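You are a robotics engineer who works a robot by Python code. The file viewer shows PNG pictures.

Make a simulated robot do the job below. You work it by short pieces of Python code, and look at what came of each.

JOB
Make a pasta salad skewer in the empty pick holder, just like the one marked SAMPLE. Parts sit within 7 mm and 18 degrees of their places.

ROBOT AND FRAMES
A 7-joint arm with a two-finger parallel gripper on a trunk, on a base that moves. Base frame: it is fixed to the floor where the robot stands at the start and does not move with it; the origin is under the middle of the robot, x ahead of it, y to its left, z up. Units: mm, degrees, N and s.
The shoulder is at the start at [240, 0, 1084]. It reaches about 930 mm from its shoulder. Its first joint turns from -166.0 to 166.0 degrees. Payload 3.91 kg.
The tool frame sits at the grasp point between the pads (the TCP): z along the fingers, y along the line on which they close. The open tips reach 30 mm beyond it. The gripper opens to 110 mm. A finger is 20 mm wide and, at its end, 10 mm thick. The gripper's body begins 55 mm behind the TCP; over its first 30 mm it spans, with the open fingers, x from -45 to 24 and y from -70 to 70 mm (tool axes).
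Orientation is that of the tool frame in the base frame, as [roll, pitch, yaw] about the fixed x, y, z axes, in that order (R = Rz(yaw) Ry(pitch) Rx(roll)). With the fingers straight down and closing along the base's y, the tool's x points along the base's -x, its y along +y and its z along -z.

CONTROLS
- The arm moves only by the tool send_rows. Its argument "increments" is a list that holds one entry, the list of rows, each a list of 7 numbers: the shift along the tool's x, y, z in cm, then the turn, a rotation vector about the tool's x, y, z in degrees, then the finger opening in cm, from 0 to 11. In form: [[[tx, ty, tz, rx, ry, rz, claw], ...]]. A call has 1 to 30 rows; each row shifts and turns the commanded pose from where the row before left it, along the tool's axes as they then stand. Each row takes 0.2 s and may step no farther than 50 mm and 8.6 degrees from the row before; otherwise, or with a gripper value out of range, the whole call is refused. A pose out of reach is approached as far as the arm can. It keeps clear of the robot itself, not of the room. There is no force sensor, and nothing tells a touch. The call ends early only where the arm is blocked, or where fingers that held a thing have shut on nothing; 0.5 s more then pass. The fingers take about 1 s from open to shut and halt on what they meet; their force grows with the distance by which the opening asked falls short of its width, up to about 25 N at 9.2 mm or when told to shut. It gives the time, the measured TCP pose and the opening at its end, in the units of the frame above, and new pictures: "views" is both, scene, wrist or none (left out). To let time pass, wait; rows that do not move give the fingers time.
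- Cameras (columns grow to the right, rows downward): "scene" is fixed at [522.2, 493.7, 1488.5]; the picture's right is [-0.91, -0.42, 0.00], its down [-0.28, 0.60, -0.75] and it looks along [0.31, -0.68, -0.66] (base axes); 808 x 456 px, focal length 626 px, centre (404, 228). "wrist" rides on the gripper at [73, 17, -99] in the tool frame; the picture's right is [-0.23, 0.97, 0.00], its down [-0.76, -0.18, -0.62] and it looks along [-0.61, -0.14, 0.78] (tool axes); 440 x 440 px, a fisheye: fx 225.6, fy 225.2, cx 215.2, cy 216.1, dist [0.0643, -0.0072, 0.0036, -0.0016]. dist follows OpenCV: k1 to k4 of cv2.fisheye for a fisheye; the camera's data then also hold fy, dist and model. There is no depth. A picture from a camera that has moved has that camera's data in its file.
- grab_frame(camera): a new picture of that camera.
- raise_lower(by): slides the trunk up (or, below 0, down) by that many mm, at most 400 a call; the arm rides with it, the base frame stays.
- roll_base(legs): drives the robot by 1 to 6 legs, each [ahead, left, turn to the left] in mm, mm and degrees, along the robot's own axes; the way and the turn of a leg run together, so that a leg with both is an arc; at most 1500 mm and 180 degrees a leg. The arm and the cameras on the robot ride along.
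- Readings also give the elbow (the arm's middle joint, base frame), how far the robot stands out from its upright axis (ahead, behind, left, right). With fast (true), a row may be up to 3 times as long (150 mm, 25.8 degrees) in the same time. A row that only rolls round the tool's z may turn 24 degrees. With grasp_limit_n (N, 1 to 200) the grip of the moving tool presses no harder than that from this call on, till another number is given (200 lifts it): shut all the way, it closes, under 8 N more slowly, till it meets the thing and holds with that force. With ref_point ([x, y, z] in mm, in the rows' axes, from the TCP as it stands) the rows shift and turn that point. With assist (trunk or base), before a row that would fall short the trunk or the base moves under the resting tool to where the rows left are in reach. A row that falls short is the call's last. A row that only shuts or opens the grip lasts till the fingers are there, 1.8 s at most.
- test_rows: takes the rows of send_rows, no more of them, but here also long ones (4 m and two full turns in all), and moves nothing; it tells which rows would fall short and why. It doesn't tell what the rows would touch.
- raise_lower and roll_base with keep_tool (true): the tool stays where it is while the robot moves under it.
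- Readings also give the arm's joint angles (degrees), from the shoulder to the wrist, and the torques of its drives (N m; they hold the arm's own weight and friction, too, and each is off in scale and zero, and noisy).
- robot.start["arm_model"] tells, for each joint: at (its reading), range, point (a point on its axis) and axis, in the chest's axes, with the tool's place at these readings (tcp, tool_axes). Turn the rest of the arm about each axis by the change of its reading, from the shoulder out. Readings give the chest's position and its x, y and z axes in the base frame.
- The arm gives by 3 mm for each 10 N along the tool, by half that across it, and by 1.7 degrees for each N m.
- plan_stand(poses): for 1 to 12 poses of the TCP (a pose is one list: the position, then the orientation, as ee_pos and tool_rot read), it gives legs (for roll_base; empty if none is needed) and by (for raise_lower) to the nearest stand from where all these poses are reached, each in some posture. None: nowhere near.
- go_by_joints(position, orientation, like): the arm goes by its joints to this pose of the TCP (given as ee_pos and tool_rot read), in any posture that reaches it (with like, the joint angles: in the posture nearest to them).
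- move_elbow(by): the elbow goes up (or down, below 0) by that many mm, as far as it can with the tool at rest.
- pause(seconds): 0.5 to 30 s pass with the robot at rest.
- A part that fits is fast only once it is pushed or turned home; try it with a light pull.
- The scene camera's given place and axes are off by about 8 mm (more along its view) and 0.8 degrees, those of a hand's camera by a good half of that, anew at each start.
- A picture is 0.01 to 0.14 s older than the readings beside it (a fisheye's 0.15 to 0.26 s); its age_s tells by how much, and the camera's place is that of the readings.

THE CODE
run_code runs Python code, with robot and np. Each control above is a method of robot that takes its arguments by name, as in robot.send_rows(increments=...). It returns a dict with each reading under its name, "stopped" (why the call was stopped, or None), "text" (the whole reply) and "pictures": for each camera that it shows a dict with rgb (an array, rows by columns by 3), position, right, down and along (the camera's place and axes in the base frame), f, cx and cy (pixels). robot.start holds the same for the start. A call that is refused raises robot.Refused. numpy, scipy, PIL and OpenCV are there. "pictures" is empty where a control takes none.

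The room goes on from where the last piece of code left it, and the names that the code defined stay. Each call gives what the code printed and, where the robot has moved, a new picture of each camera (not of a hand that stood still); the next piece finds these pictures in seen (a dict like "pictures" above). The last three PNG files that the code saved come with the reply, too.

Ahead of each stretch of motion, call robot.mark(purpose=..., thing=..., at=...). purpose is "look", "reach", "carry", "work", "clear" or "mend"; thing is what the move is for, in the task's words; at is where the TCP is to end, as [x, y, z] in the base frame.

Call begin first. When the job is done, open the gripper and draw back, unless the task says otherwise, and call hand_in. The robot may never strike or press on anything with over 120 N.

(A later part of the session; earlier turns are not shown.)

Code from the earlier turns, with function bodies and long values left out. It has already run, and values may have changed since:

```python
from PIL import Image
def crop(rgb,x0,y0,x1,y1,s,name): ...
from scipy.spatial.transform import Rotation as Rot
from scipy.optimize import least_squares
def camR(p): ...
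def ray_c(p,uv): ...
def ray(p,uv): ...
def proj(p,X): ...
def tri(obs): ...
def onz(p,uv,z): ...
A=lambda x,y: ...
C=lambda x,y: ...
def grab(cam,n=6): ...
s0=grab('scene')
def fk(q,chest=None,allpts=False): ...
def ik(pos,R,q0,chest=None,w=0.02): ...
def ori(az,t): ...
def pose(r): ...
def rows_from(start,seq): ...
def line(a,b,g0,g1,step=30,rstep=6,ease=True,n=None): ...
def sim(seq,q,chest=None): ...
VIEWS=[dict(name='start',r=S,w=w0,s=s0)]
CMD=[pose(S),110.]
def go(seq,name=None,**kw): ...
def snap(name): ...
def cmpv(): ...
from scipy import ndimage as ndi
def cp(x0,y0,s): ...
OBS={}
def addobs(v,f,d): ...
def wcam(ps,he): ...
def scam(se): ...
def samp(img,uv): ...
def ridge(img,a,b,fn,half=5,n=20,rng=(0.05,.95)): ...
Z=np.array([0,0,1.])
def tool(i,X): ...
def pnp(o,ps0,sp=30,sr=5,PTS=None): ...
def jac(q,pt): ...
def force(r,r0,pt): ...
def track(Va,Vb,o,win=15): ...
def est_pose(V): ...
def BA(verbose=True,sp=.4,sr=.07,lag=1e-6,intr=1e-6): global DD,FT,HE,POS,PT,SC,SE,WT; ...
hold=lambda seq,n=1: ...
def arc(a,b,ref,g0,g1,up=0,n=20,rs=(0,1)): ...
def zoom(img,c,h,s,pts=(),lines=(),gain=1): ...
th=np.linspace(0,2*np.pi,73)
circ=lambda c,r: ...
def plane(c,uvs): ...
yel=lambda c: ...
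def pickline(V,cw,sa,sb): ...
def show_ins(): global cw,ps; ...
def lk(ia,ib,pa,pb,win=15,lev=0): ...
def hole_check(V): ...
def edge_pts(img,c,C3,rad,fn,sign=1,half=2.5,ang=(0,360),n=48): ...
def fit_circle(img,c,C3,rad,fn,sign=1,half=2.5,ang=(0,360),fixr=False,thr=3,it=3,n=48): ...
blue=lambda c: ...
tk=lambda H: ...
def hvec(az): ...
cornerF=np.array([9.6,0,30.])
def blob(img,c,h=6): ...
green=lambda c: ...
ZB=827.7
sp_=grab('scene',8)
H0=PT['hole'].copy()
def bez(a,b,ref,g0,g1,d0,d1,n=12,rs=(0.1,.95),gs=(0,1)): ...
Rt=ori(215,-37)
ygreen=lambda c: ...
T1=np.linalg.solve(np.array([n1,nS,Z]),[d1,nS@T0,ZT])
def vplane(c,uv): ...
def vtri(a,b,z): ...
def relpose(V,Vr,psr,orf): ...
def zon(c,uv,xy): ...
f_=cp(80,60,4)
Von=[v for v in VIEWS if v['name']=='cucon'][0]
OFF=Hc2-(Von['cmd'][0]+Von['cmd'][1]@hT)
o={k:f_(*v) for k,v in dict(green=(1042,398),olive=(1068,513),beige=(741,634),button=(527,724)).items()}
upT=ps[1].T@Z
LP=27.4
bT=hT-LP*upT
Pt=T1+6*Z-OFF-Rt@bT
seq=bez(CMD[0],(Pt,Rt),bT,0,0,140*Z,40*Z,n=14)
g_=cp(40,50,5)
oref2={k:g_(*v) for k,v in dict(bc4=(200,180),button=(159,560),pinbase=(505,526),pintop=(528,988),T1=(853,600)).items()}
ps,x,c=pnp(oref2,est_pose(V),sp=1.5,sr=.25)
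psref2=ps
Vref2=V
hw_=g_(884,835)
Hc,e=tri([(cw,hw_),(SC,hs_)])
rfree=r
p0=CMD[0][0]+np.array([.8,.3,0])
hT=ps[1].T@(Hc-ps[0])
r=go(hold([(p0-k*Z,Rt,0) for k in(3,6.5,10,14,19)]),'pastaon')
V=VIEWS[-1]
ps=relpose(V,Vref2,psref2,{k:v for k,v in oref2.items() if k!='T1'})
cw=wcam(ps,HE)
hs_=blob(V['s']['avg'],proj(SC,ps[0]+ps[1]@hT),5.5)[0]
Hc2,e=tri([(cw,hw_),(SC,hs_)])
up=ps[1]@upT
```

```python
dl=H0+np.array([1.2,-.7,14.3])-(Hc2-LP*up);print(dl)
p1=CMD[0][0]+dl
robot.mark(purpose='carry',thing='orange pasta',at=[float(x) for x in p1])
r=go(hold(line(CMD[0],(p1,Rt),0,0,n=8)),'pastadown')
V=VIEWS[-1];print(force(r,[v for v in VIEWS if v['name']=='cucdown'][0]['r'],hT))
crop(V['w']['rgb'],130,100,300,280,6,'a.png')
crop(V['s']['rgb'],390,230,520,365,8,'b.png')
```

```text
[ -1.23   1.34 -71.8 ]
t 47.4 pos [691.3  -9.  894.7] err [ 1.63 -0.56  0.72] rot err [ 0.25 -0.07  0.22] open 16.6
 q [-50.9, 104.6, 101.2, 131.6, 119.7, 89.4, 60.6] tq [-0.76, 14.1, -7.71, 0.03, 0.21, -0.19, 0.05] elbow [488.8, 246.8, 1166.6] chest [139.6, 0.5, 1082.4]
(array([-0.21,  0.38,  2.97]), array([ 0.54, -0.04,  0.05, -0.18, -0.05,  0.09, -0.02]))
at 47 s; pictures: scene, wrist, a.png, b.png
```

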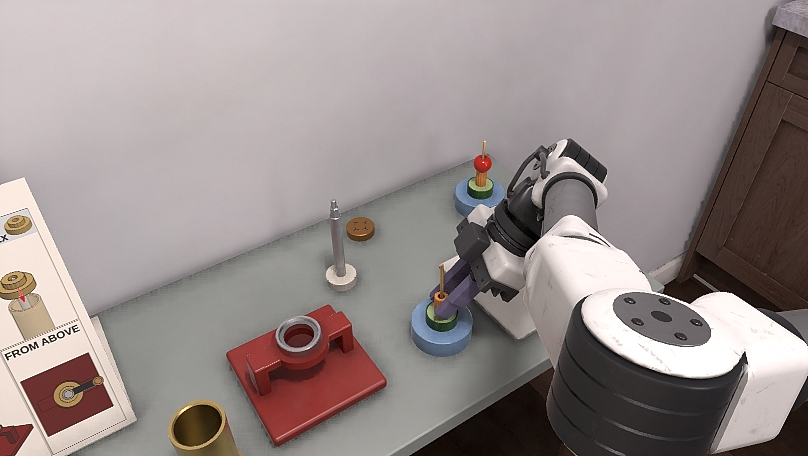

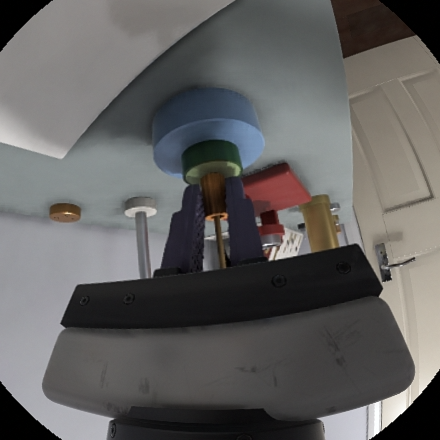

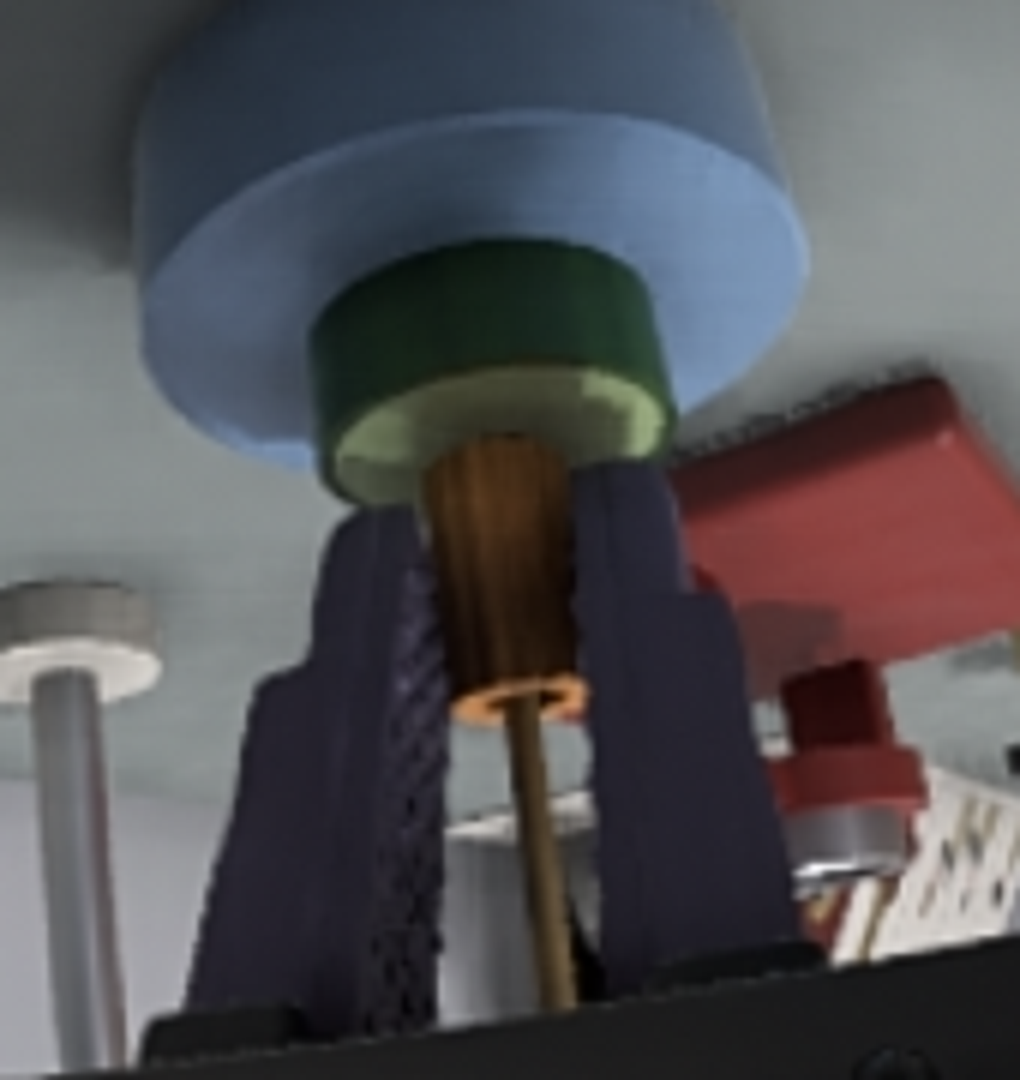

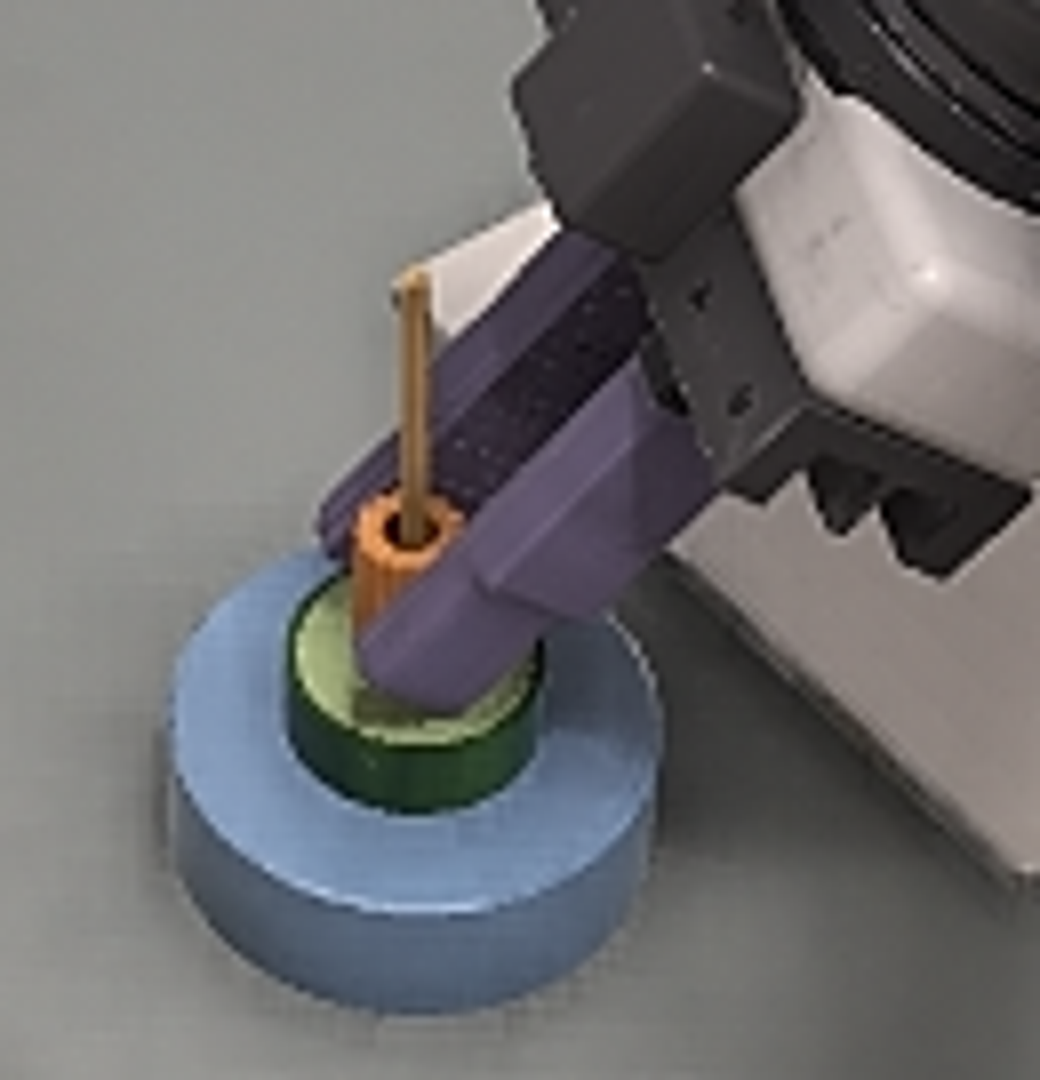

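```python
Rm=ori(226,-37);tg=np.array([*PT['tomc'][:2],ZB+4])+1.8*hvec(226);Pm=tg-Rm@cornerF
seq=bez(CMD[0],(Pm+30*Z,Rm),cornerF,34,41,70*hvec(215)+35*Z,45*Z,n=13,gs=(.1,.7))
print(np.array([p+R@cornerF for p,R,g in seq]))
print(robot.test_rows(increments=[rows_from(CMD[0],seq+line((Pm+30*Z,Rm),(Pm,Rm),40,40,n=3))])['text'])
```

```text
[[ 690.94   -7.89  868.39]
 [ 679.85  -17.24  873.87]
 [ 665.16  -31.12  879.83]
 [ 647.44  -49.48  885.43]
 [ 627.72  -71.46  889.87]
 [ 607.38  -95.45  892.49]
 [ 587.97 -119.35  892.85]
 [ 570.98 -140.99  890.8 ]
 [ 557.51 -158.6   886.51]
 [ 548.11 -171.13  880.51]
 [ 542.62 -178.56  873.63]
 [ 540.24 -181.82  866.96]
 [ 539.75 -182.5   861.7 ]]
every row is in reach
at 47 s; pictures: scene, wrist
```

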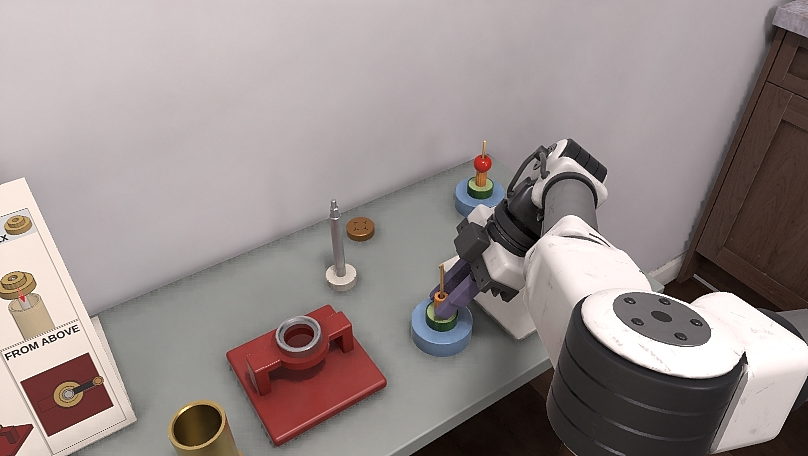

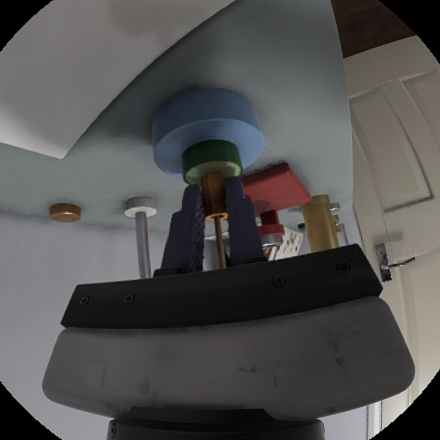

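```python
robot.mark(purpose='clear',thing='orange pasta',at=[float(x) for x in seq[2][0]])
r=go([(p1,Rt,34)])
robot.mark(purpose='reach',thing='tomato',at=[float(x) for x in Pm])
r=go(hold(seq),'pretom')
V=VIEWS[-1]
crop(V['w']['rgb'],60,60,380,280,4,'a.png')
crop(V['s']['rgb'],390,230,520,365,8,'b.png')
```

```text
t 48.2 pos [691.3  -7.9 892.4] err [ 1.63  0.54 -1.58] rot err [0.08 0.3  0.18] open 33.7
 q [-50.9, 104.5, 101.3, 131.4, 119.4, 89.2, 60.8] tq [-1.59, 15.26, -9.21, -0.61, 0.54, 0.03, 0.16] elbow [488.4, 247.7, 1164.5] chest [139.8, 0.4, 1082.2]
t 51.2 pos [ 531.8 -189.4  890.1] err [-0.73  0.58 -1.34] rot err [-0.02  0.13  0.06] open 40.8
 q [-10.0, 109.7, 104.4, 133.7, 93.3, 102.3, 13.0] tq [-1.07, 14.51, -7.46, -0.88, 0.23, 0.31, 0.13] elbow [583.2, 25.3, 1195.8] chest [140.4, 0.1, 1083.5]
at 51 s; pictures: scene, wrist, a.png, b.png
```

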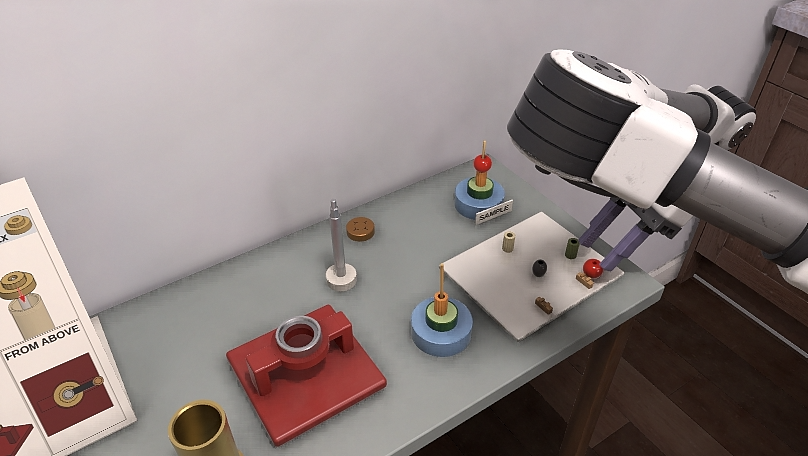

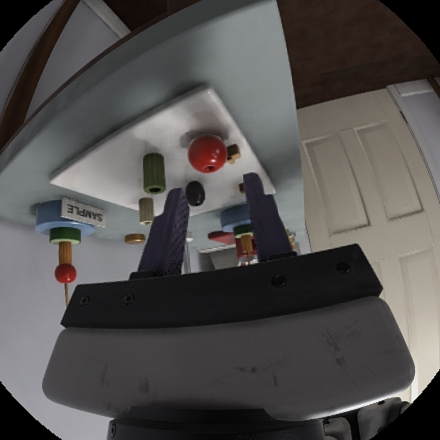

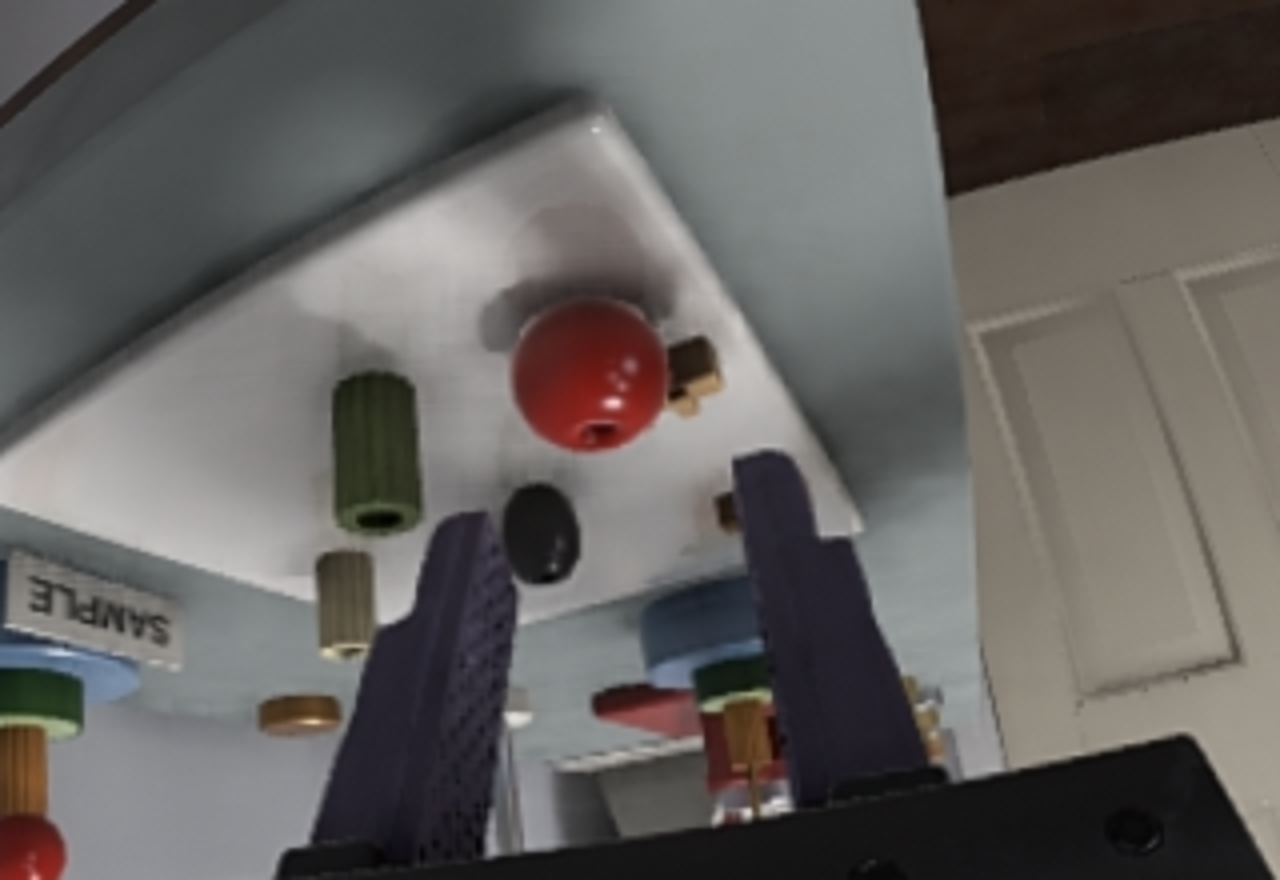

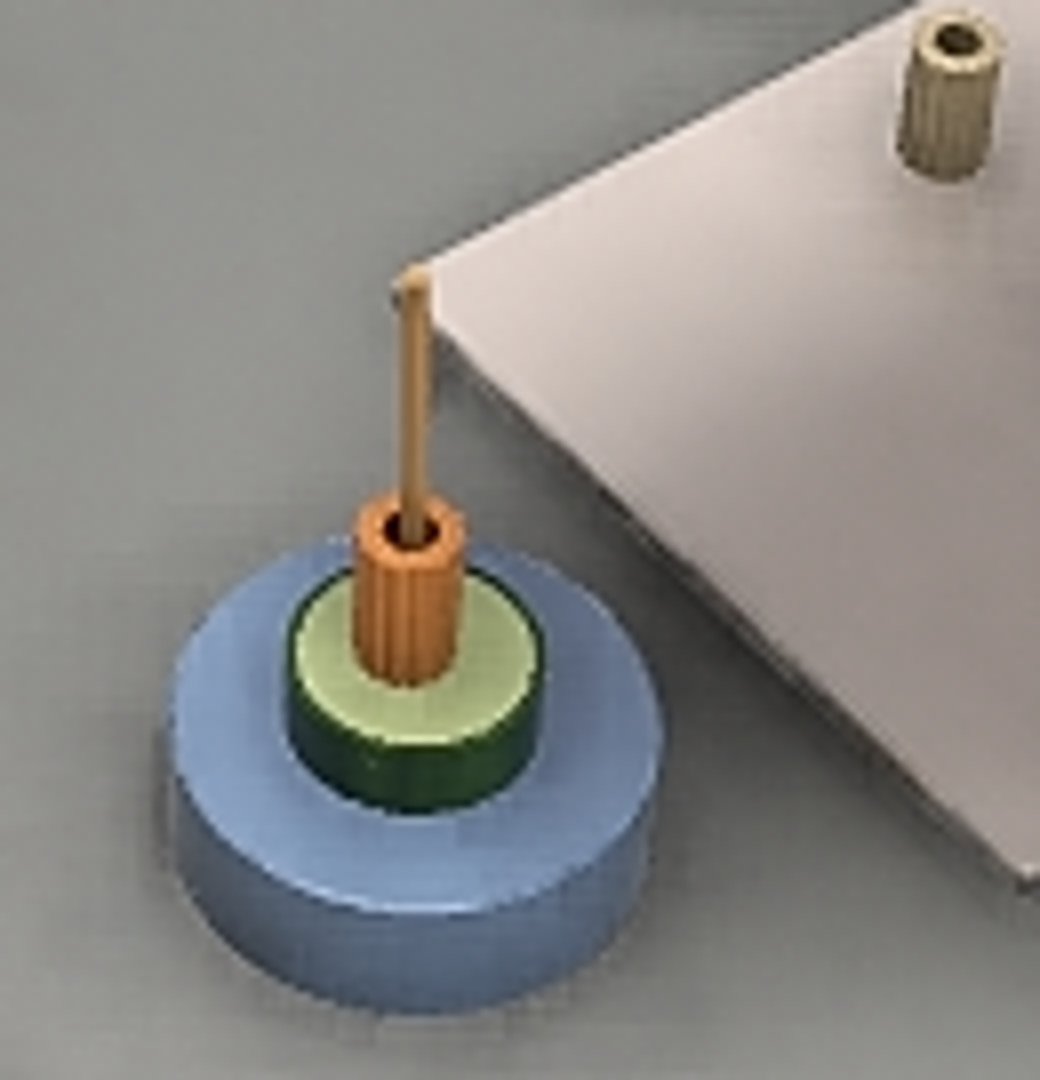

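```python
f_=cp(60,60,4)
o={k:f_(*v) for k,v in dict(green=(379,517),tomc=(590,374),tom=(599,431),beige=(346,653),bc2=(864,529),button=(299,723)).items()}
ps,x,c=pnp(o,est_pose(V),sp=1.5,sr=.25);print(x,c)
dl=tg-(ps[0]+ps[1]@cornerF);print(dl)
assert c<30 and np.linalg.norm(dl+30*Z)<4
Pm=CMD[0][0]+dl;rfree=r
robot.mark(purpose='reach',thing='tomato',at=[float(x) for x in Pm])
r=go(hold(line(CMD[0],(Pm,Rm),41,37,n=4)),'attom')
V=VIEWS[-1];print(force(r,rfree,cornerF))
crop(V['w']['rgb'],135,130,295,260,8,'a.png')
crop(V['s']['rgb'],550,215,650,300,10,'b.png')
```

```text
[ 0.56  0.26  0.28  0.07 -0.17  0.27] 7.787603390419531
[ -0.31  -0.6  -29.43]
t 52.4 pos [ 532.7 -190.2  862. ] err [ 0.48  0.38 -0.01] rot err [-0.02  0.13  0.06] open 37.8
 q [-8.3, 107.1, 108.8, 132.9, 97.0, 100.9, 11.4] tq [-0.83, 14.85, -7.76, -0.45, 0.26, 0.31, 0.04] elbow [587.7, 19.0, 1178.6] chest [140.4, -0.0, 1083.5]
(array([ 0.78,  0.44, -1.32]), array([-0.03,  0.19,  0.14,  0.28,  0.09, -0.02, -0.09]))
at 52 s; pictures: scene, wrist, a.png, b.png
```

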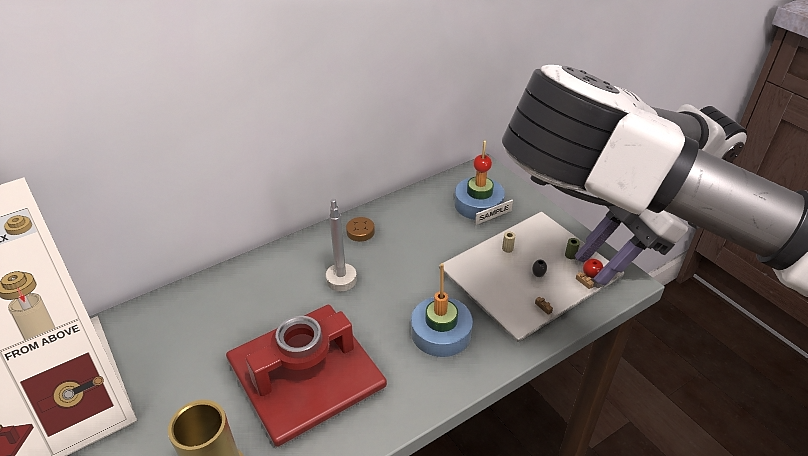

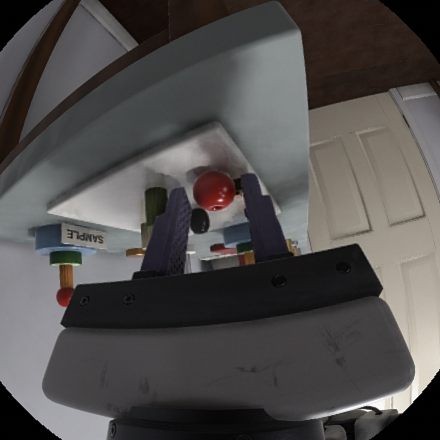

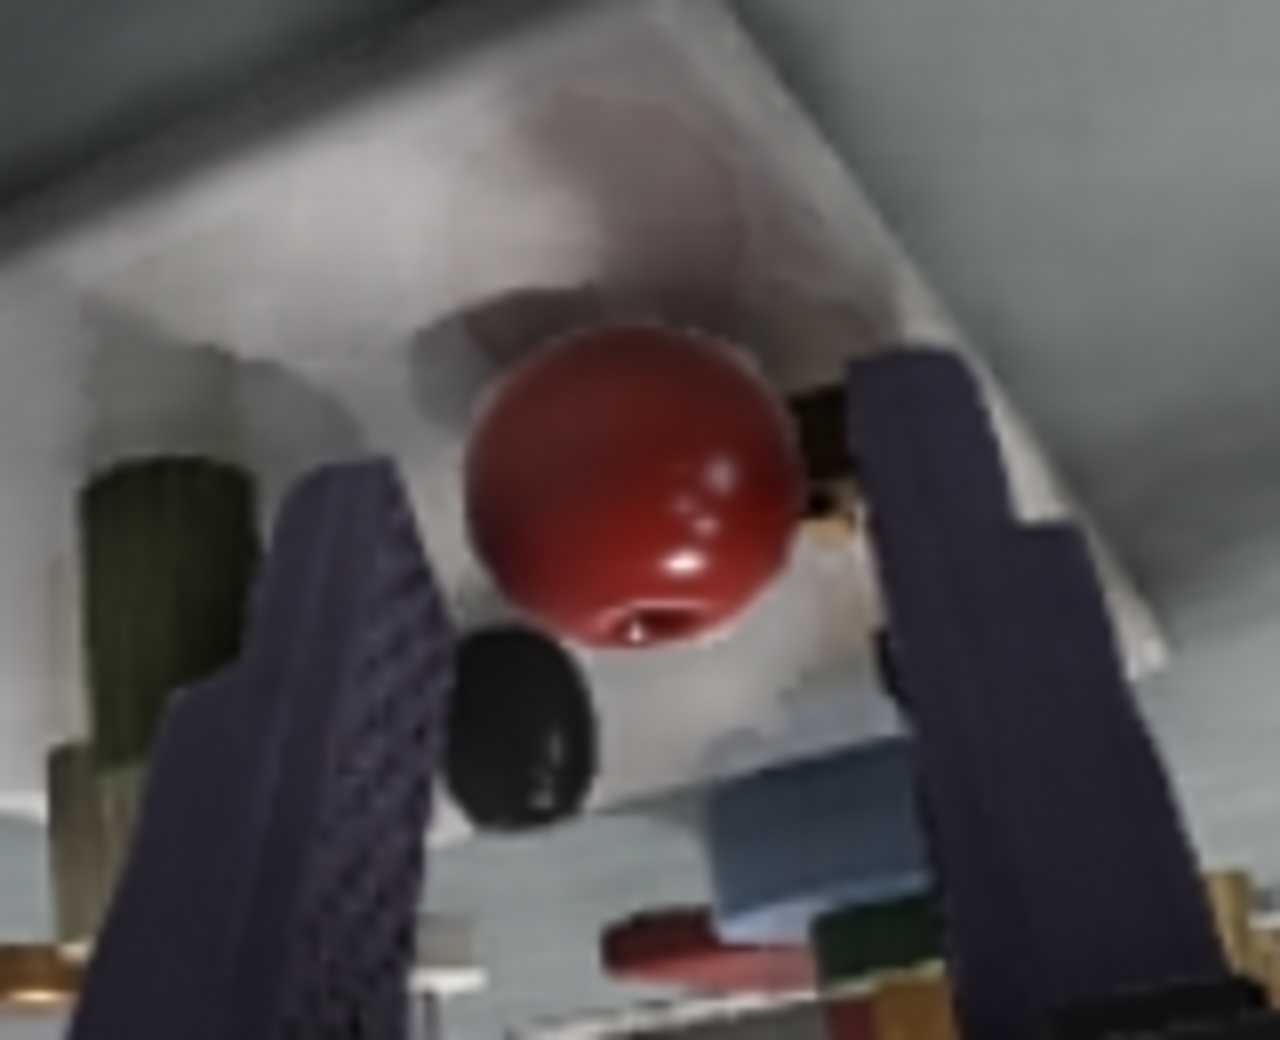

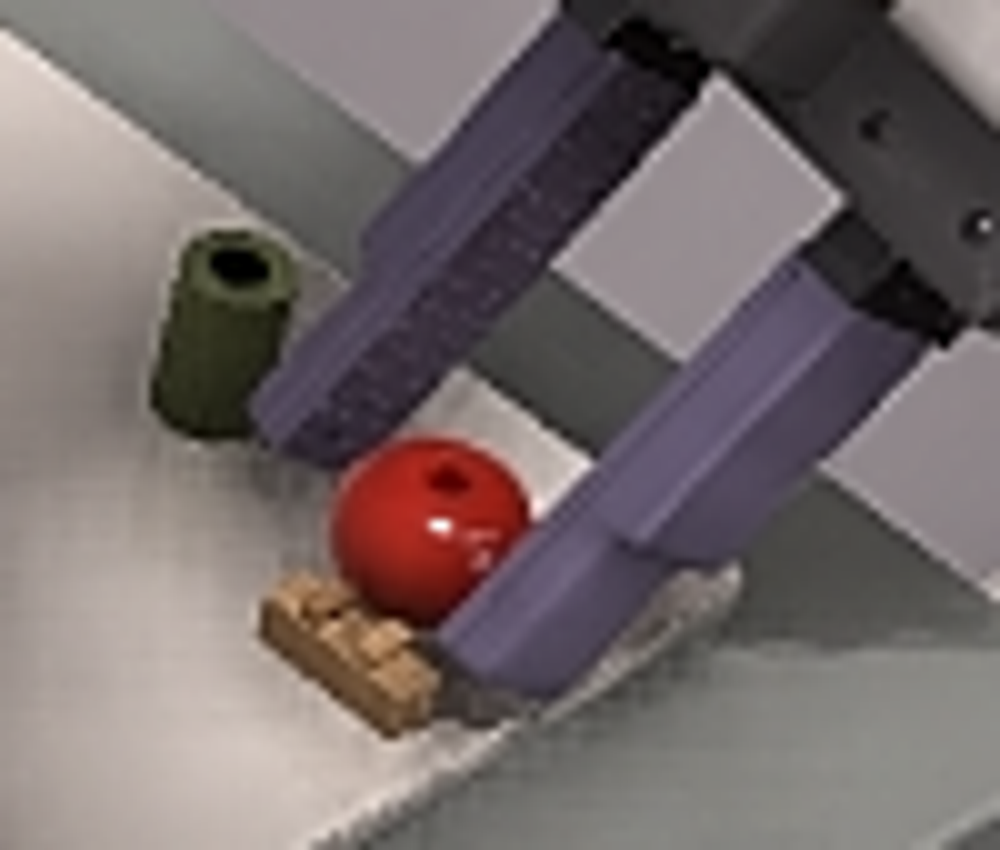

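```python
g_=cp(135,130,8)
ps=est_pose(V);ps=(ps[0]+x[:3],Rot.from_rotvec(np.radians(x[3:])).as_matrix()@ps[1])
exp=ps[1].T@(PT['tomc']-ps[0]);o_,d_=ray(WT,g_(635,487));cT=o_+d_*((exp-o_)@d_);print(exp,cT)
upT=ps[1].T@Z
assert abs(cT[1])<.8
r=go([(Pm,Rm,0)],'griptom',grasp_limit_n=10)
V=VIEWS[-1]
crop(V['w']['rgb'],135,130,295,260,8,'a.png')
crop(V['s']['rgb'],550,215,650,300,10,'b.png')
```

```text
[ 3.95  0.82 24.9 ] [ 4.14  0.53 24.97]
t 53.6 pos [ 532.6 -190.3  861.7] err [ 0.38  0.28 -0.31] rot err [-0.09  0.2   0.06] open 26.5
 q [-8.3, 107.1, 108.8, 132.9, 97.0, 100.9, 11.4] tq [-1.22, 15.47, -8.02, -0.16, 0.12, 0.4, 0.08] elbow [587.7, 19.0, 1178.6] chest [140.4, -0.0, 1083.5]
at 54 s; pictures: scene, wrist, a.png, b.png
```

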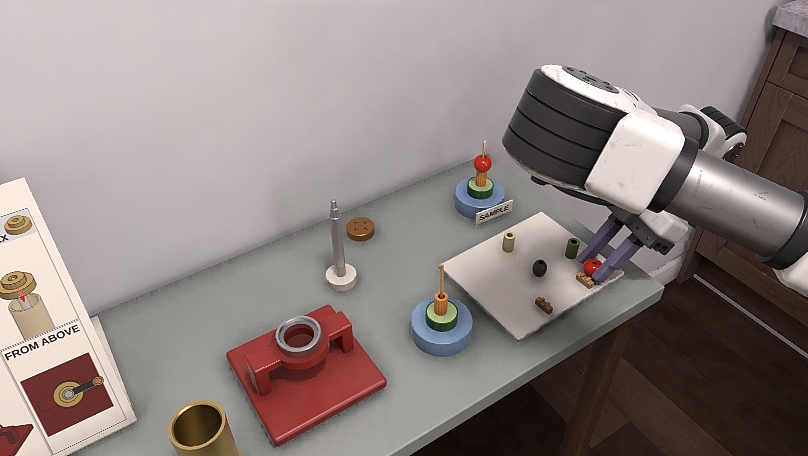

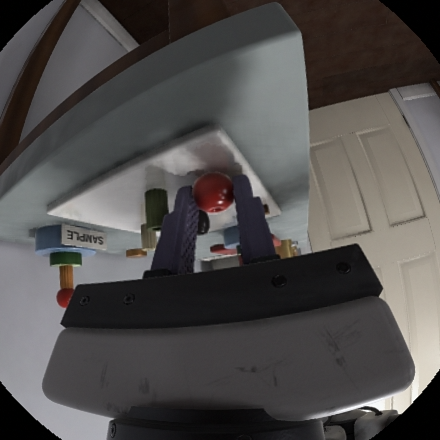

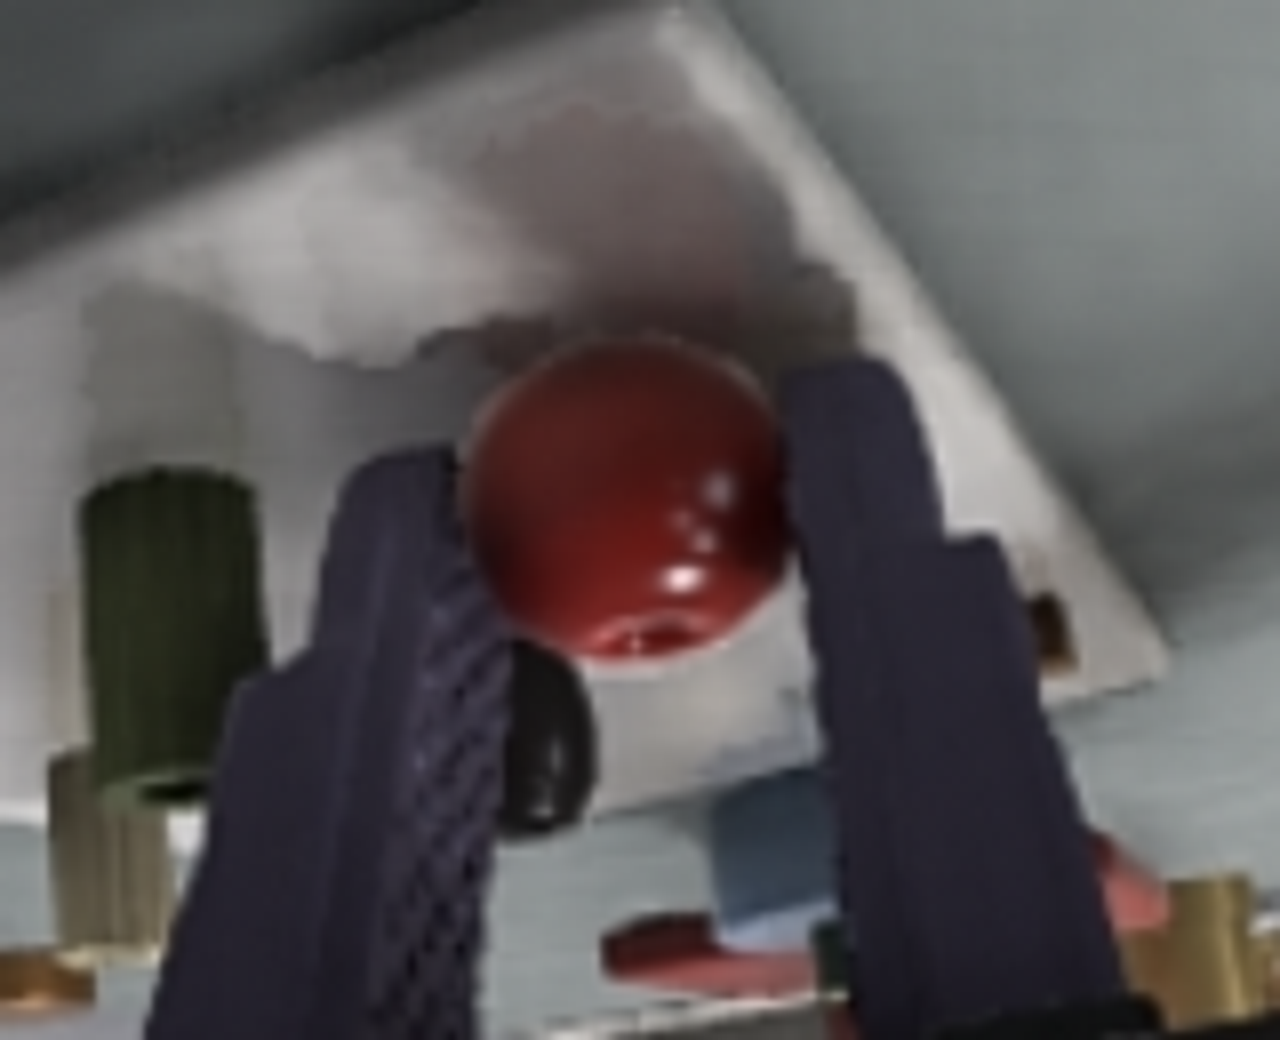

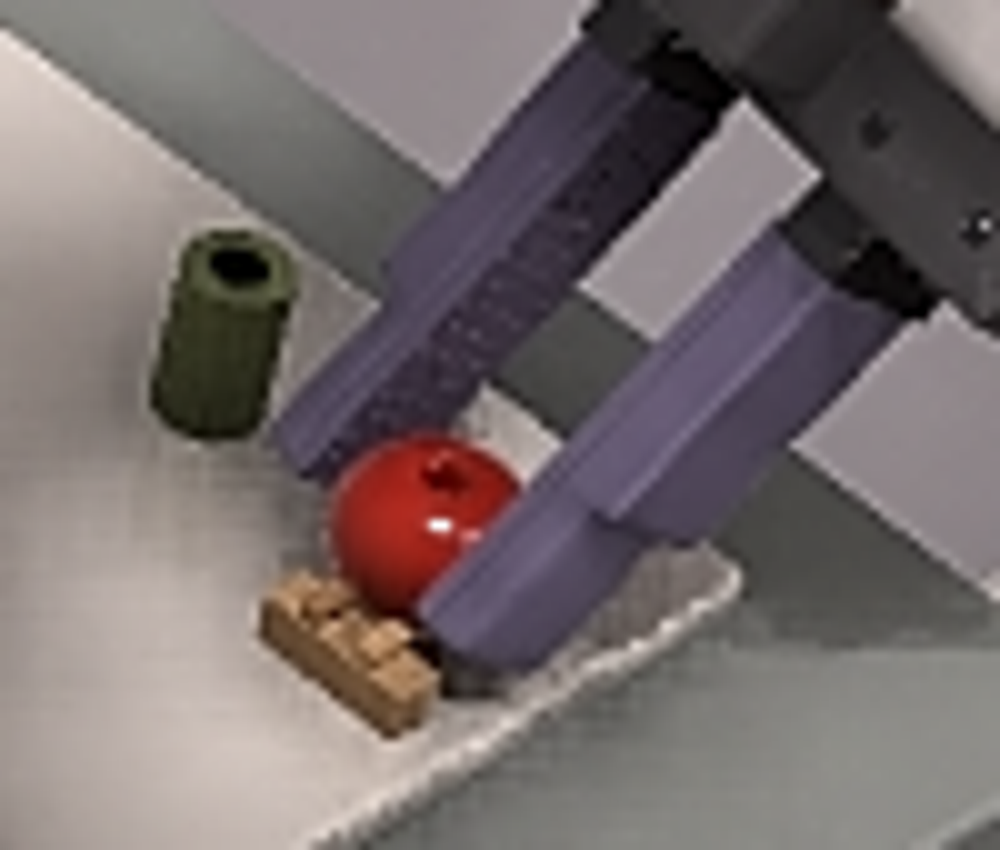

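```python
o_,d_=ray(WT,g_(631,500));cT=o_+d_*((cT-o_)@d_);print(cT)
LT=11.5;bT=cT-LT*upT;Vg=V
Pt=T1+6*Z-OFF-np.array([-.3,-.2,.7])-Rt@bT
seq=bez(CMD[0],(Pt,Rt),bT,0,0,140*Z,40*Z,n=14)
robot.mark(purpose='carry',thing='tomato',at=[float(x) for x in H0+41.5*Z-Rt@bT])
r=go(hold(seq),'tomabove')
V=VIEWS[-1]
crop(V['w']['rgb'],40,50,270,250,5,'a.png')
crop(V['s']['rgb'],410,220,480,310,13,'b.png')
```

```text
[ 3.32 -0.01 24.39]
t 56.8 pos [694.3  -8.1 983.8] err [ 1.53  0.97 -0.23] rot err [ 0.2   0.14 -0.22] open 26.4
 q [-54.3, 111.5, 88.6, 130.2, 107.1, 91.0, 67.5] tq [-0.95, 14.76, -9.01, -2.44, 0.58, 0.07, 0.03] elbow [462.5, 249.8, 1213.6] chest [140.4, 0.3, 1082.6]
at 57 s; pictures: scene, wrist, a.png, b.png
```

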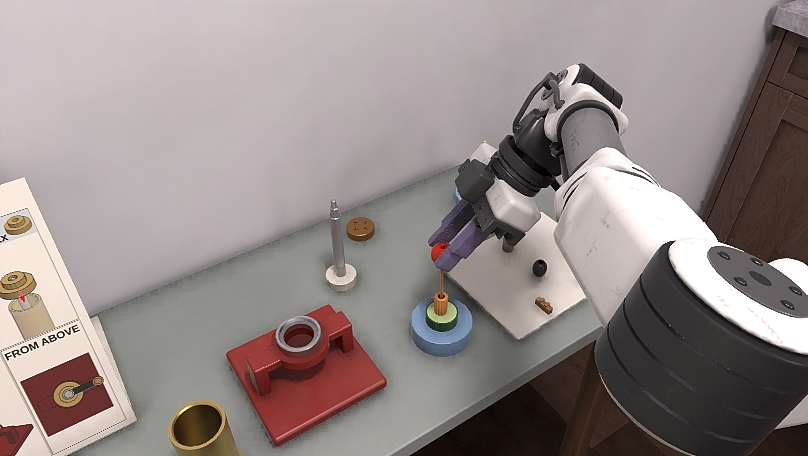

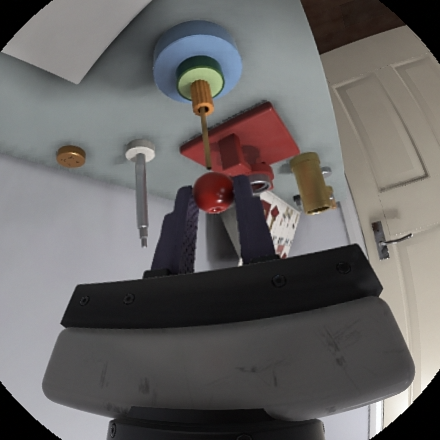

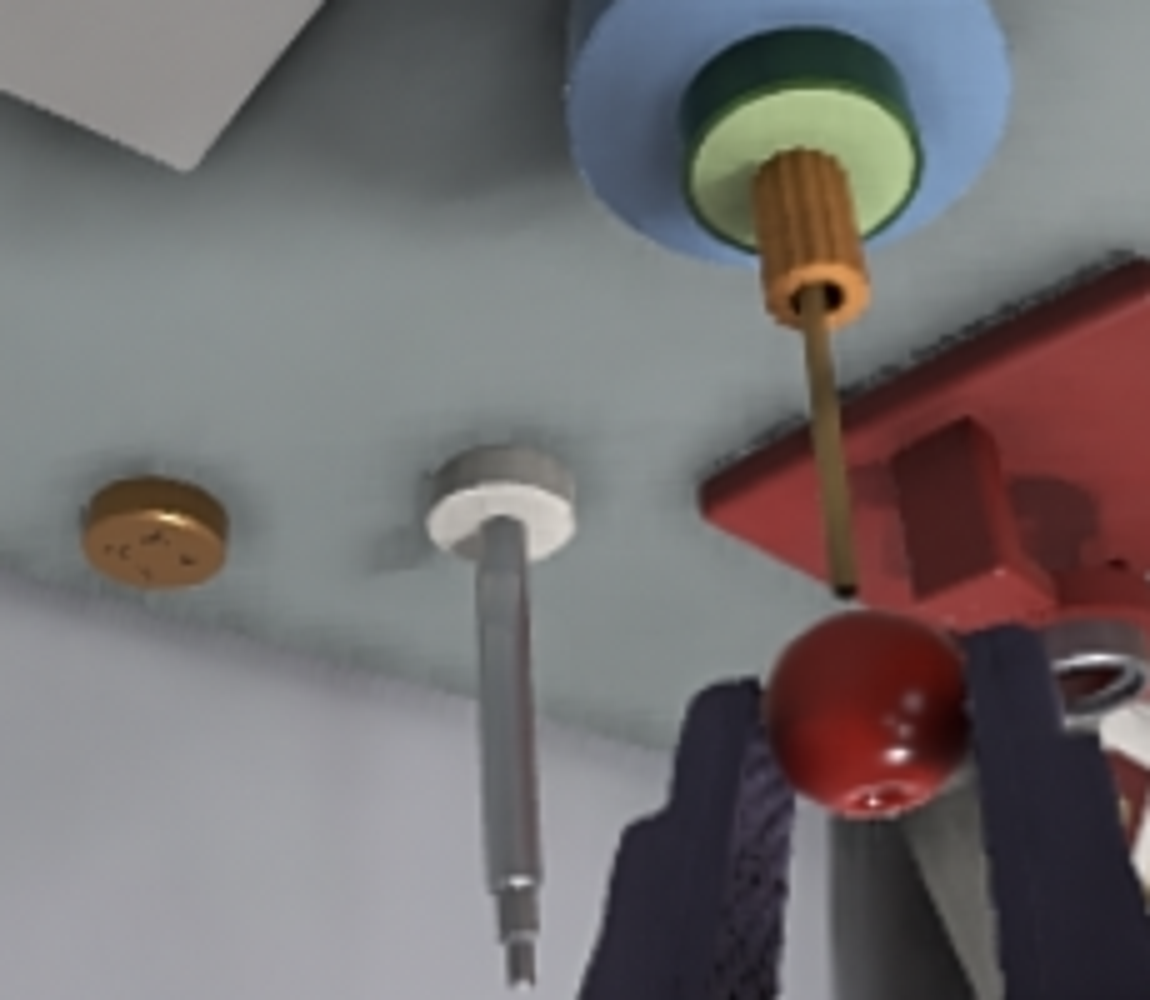

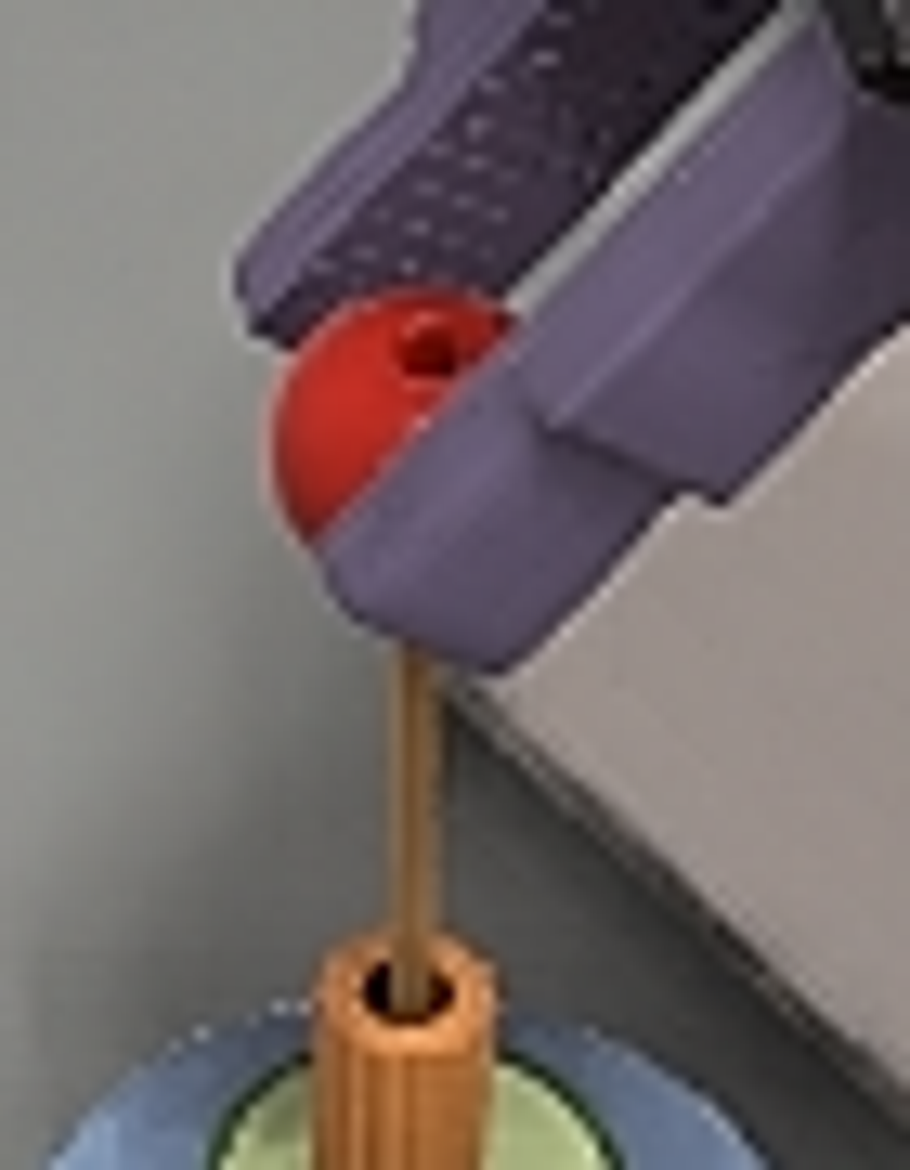

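```python
g_=cp(40,50,5);k_=cp(410,220,13)
oref3={k:g_(*v) for k,v in dict(bc4=(190,175),button=(154,555),pinbase=(501,522),pintop=(521,985),T1=(845,592)).items()}
ps,x,c=pnp(oref3,est_pose(V),sp=1.5,sr=.25);print(x,c);psref3=ps;Vref3=V;cw=wcam(ps,HE)
def fit_ball(img,c0_,r0,fn,ang,fixr=False,n=40):
    c=np.array(c0_,float);rr=r0
    for it in range(3):
        a=np.radians(np.concatenate([np.linspace(*q,n//len(ang)) for q in ang]));N=np.stack([np.cos(a),np.sin(a)],1);ts=np.arange(-2.5,2.51,.1)
        pr=-ndi.gaussian_filter1d(fn(samp(img,c+(rr+ts)[None,:,None]*N[:,None])),4,axis=1,order=1,mode='nearest')
        P=c+(rr+ts[pr.argmax(1)])[:,None]*N
        s=least_squares(lambda x:np.linalg.norm(P-x[:2],axis=1)-(r0 if fixr else x[2]),[*c,rr],loss='cauchy',f_scale=.3);c=s.x[:2];rr=r0 if fixr else s.x[2]
    return c,rr,np.median(abs(s.fun))
red=lambda c:c[...,0]-c[...,1];ng=lambda c:-c[...,1]
b0=fit_ball(s0['avg'],proj(SC,PT['tomc']),10.2,ng,[(-200,70)]);dep=lambda X:(X-SC['position'])@SC['along'];print('on board',b0)
def tom_meas(V,ps):
    cw=wcam(ps,HE);g=ps[0]+ps[1]@cT
    bw=fit_ball(Vg['w']['avg'],proj(WT,cT),20.5,red,[(0,350)])
    bs=fit_ball(V['s']['avg'],proj(SC,g),13.35*SC['f']/dep(g),ng,[(150,300)],fixr=True)
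    bs2=fit_ball(V['s']['avg'],proj(SC,g),13.35*SC['f']/dep(g),red,[(150,300)])
    Cc,e=tri([(cw,bw[0]),(SC,bs[0])]);print(bw,bs,bs2,'centre-top',Cc-T1,e,'radius w',bw[1]/225.4*np.linalg.norm(Cc-cw['position']),'in tool',ps[1].T@(Cc-ps[0]))
    print(' vplanes',vtri((cw,bw[0]),(SC,bs[0]),Cc[2])-T1)
    return Cc,bw,bs
Cc,bw,bs=tom_meas(V,ps)
hw_=cp(135,130,8)(653,640);hs_=k_(430,350)
Ht=vtri((cw,hw_),(SC,hs_),Cc[2]+11.3);print('top hole - centre',Ht-vtri((cw,bw[0]),(SC,bs[0]),Cc[2]))
c2=lambda b:b[0]+b[1]*np.stack([np.cos(th),np.sin(th)],1)
ax=np.linspace(T1-40*(T1-H0)/97,T1+30*(T1-H0)/97,8)
Image.fromarray(np.hstack([zoom(V['w']['avg'],(213,185),34,10,[proj(cw,T1),bw[0],hw_],[c2(bw),proj(cw,circ(Ht,3.5)),proj(cw,ax)],gain=1.5),zoom(V['s']['avg'],bs[0]+[0,4],20,17,[proj(SC,T1),bs[0],hs_],[c2(bs),proj(SC,circ(Ht,3.5)),proj(SC,ax)])])).save('c.png')
```

```text
[-0.01 -0.61  1.13  0.32 -0.1  -0.17] 4.0840384305532895
on board (array([592.8 , 268.42]), np.float64(10.180626434512737), np.float64(0.1116856393663781))
(array([212.88, 192.59]), np.float64(20.180004691653792), np.float64(0.34246118587232566)) (array([441.73, 254.12]), np.float64(11.299798817395281), np.float64(0.1542085300913172)) (array([442.02, 253.56]), np.float64(11.562375523295463), np.float64(0.002148173007506138)) centre-top [ 0.33  0.93 18.14] [0.5 0.5] radius w 13.602447897610991 in tool [ 2.68 -0.22 25.49]
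 vplanes [ 0.3   0.53 18.14]
top hole - centre [-0.68  0.06 11.3 ]
at 57 s; pictures: c.png
```

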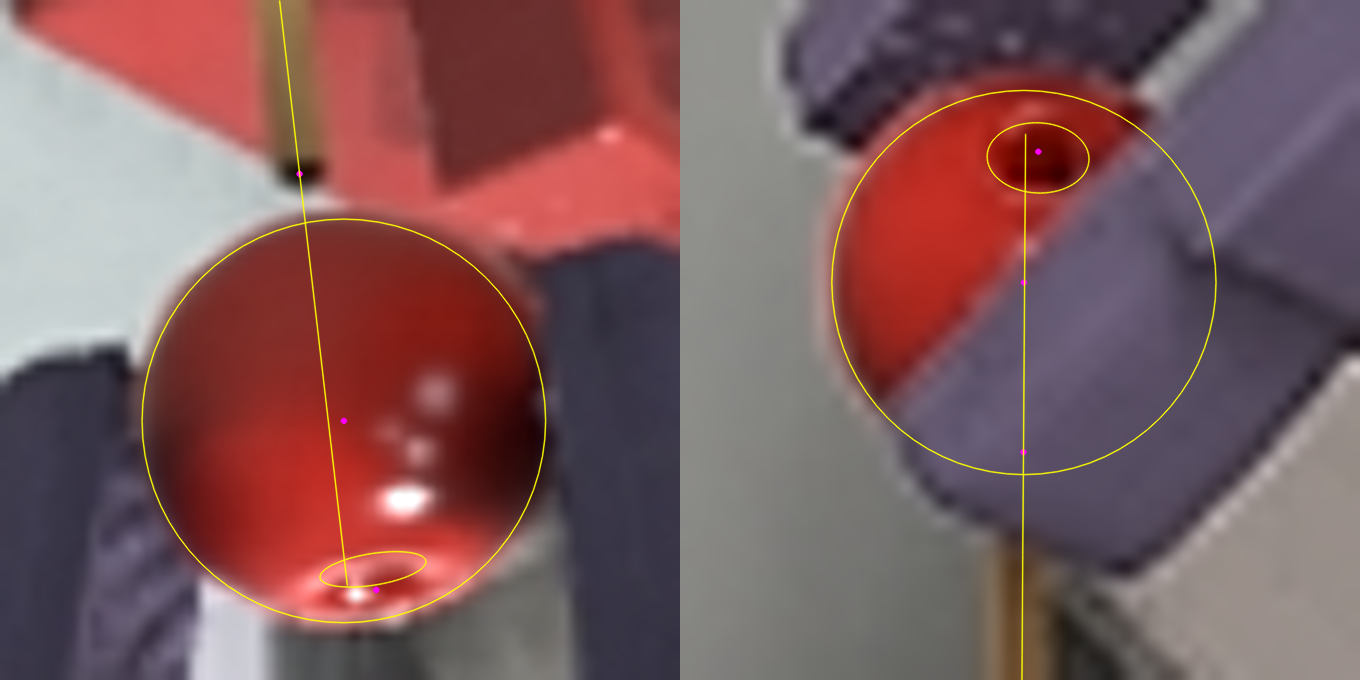

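```python
rfree=r;p0=CMD[0][0]+np.array([-.5,-.1,0])
r=go(hold([(p0-k*Z,Rt,0) for k in(2.5,5,7.5,10,12.5,15)]),'tomon')
V=VIEWS[-1];print(force(r,rfree,cT))
ps=relpose(V,Vref3,psref3,{k:v for k,v in oref3.items() if k!='T1'});cw=wcam(ps,HE)
Cc2,bw,bs=tom_meas(V,ps)
Image.fromarray(np.hstack([zoom(V['w']['avg'],(213,185),34,10,[hw_],[c2(bw),proj(cw,ax)],gain=1.5),zoom(V['s']['avg'],bs[0]+[0,4],20,17,[proj(SC,T1)],[proj(SC,ax)])])).save('c.png')
```

```text
t 58.2 pos [692.8  -9.4 967.9] err [ 0.53 -0.23 -1.13] rot err [ 0.2   0.14 -0.12] open 26.4
 q [-53.7, 110.6, 90.8, 130.7, 109.0, 90.5, 66.1] tq [-1.12, 14.52, -8.95, -1.8, 0.7, 0.0, 0.06] elbow [468.9, 250.5, 1210.5] chest [140.3, 0.4, 1082.6]
(array([ 0.39,  0.37, -0.03]), array([-0.34, -0.18,  0.12,  0.46,  0.2 , -0.02,  0.03]))
relpose ['bc4', 'button', 'pinbase'] [ 0.56 -0.05  0.22 -0.   -0.02 -0.02] 0.153622859400024
(array([212.88, 192.59]), np.float64(20.180004691653792), np.float64(0.34246118587232566)) (array([442.11, 262.89]), np.float64(11.142222399212958), np.float64(0.1975268489018669)) (array([442.46, 262.47]), np.float64(11.45353866880356), np.float64(0.014710768790680895)) centre-top [-0.3   0.16  3.17] [0.61 0.61] radius w 13.555370410656874 in tool [ 3.   -0.06 25.09]
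 vplanes [-0.33 -0.33  3.17]
at 58 s; pictures: scene, wrist, c.png
```

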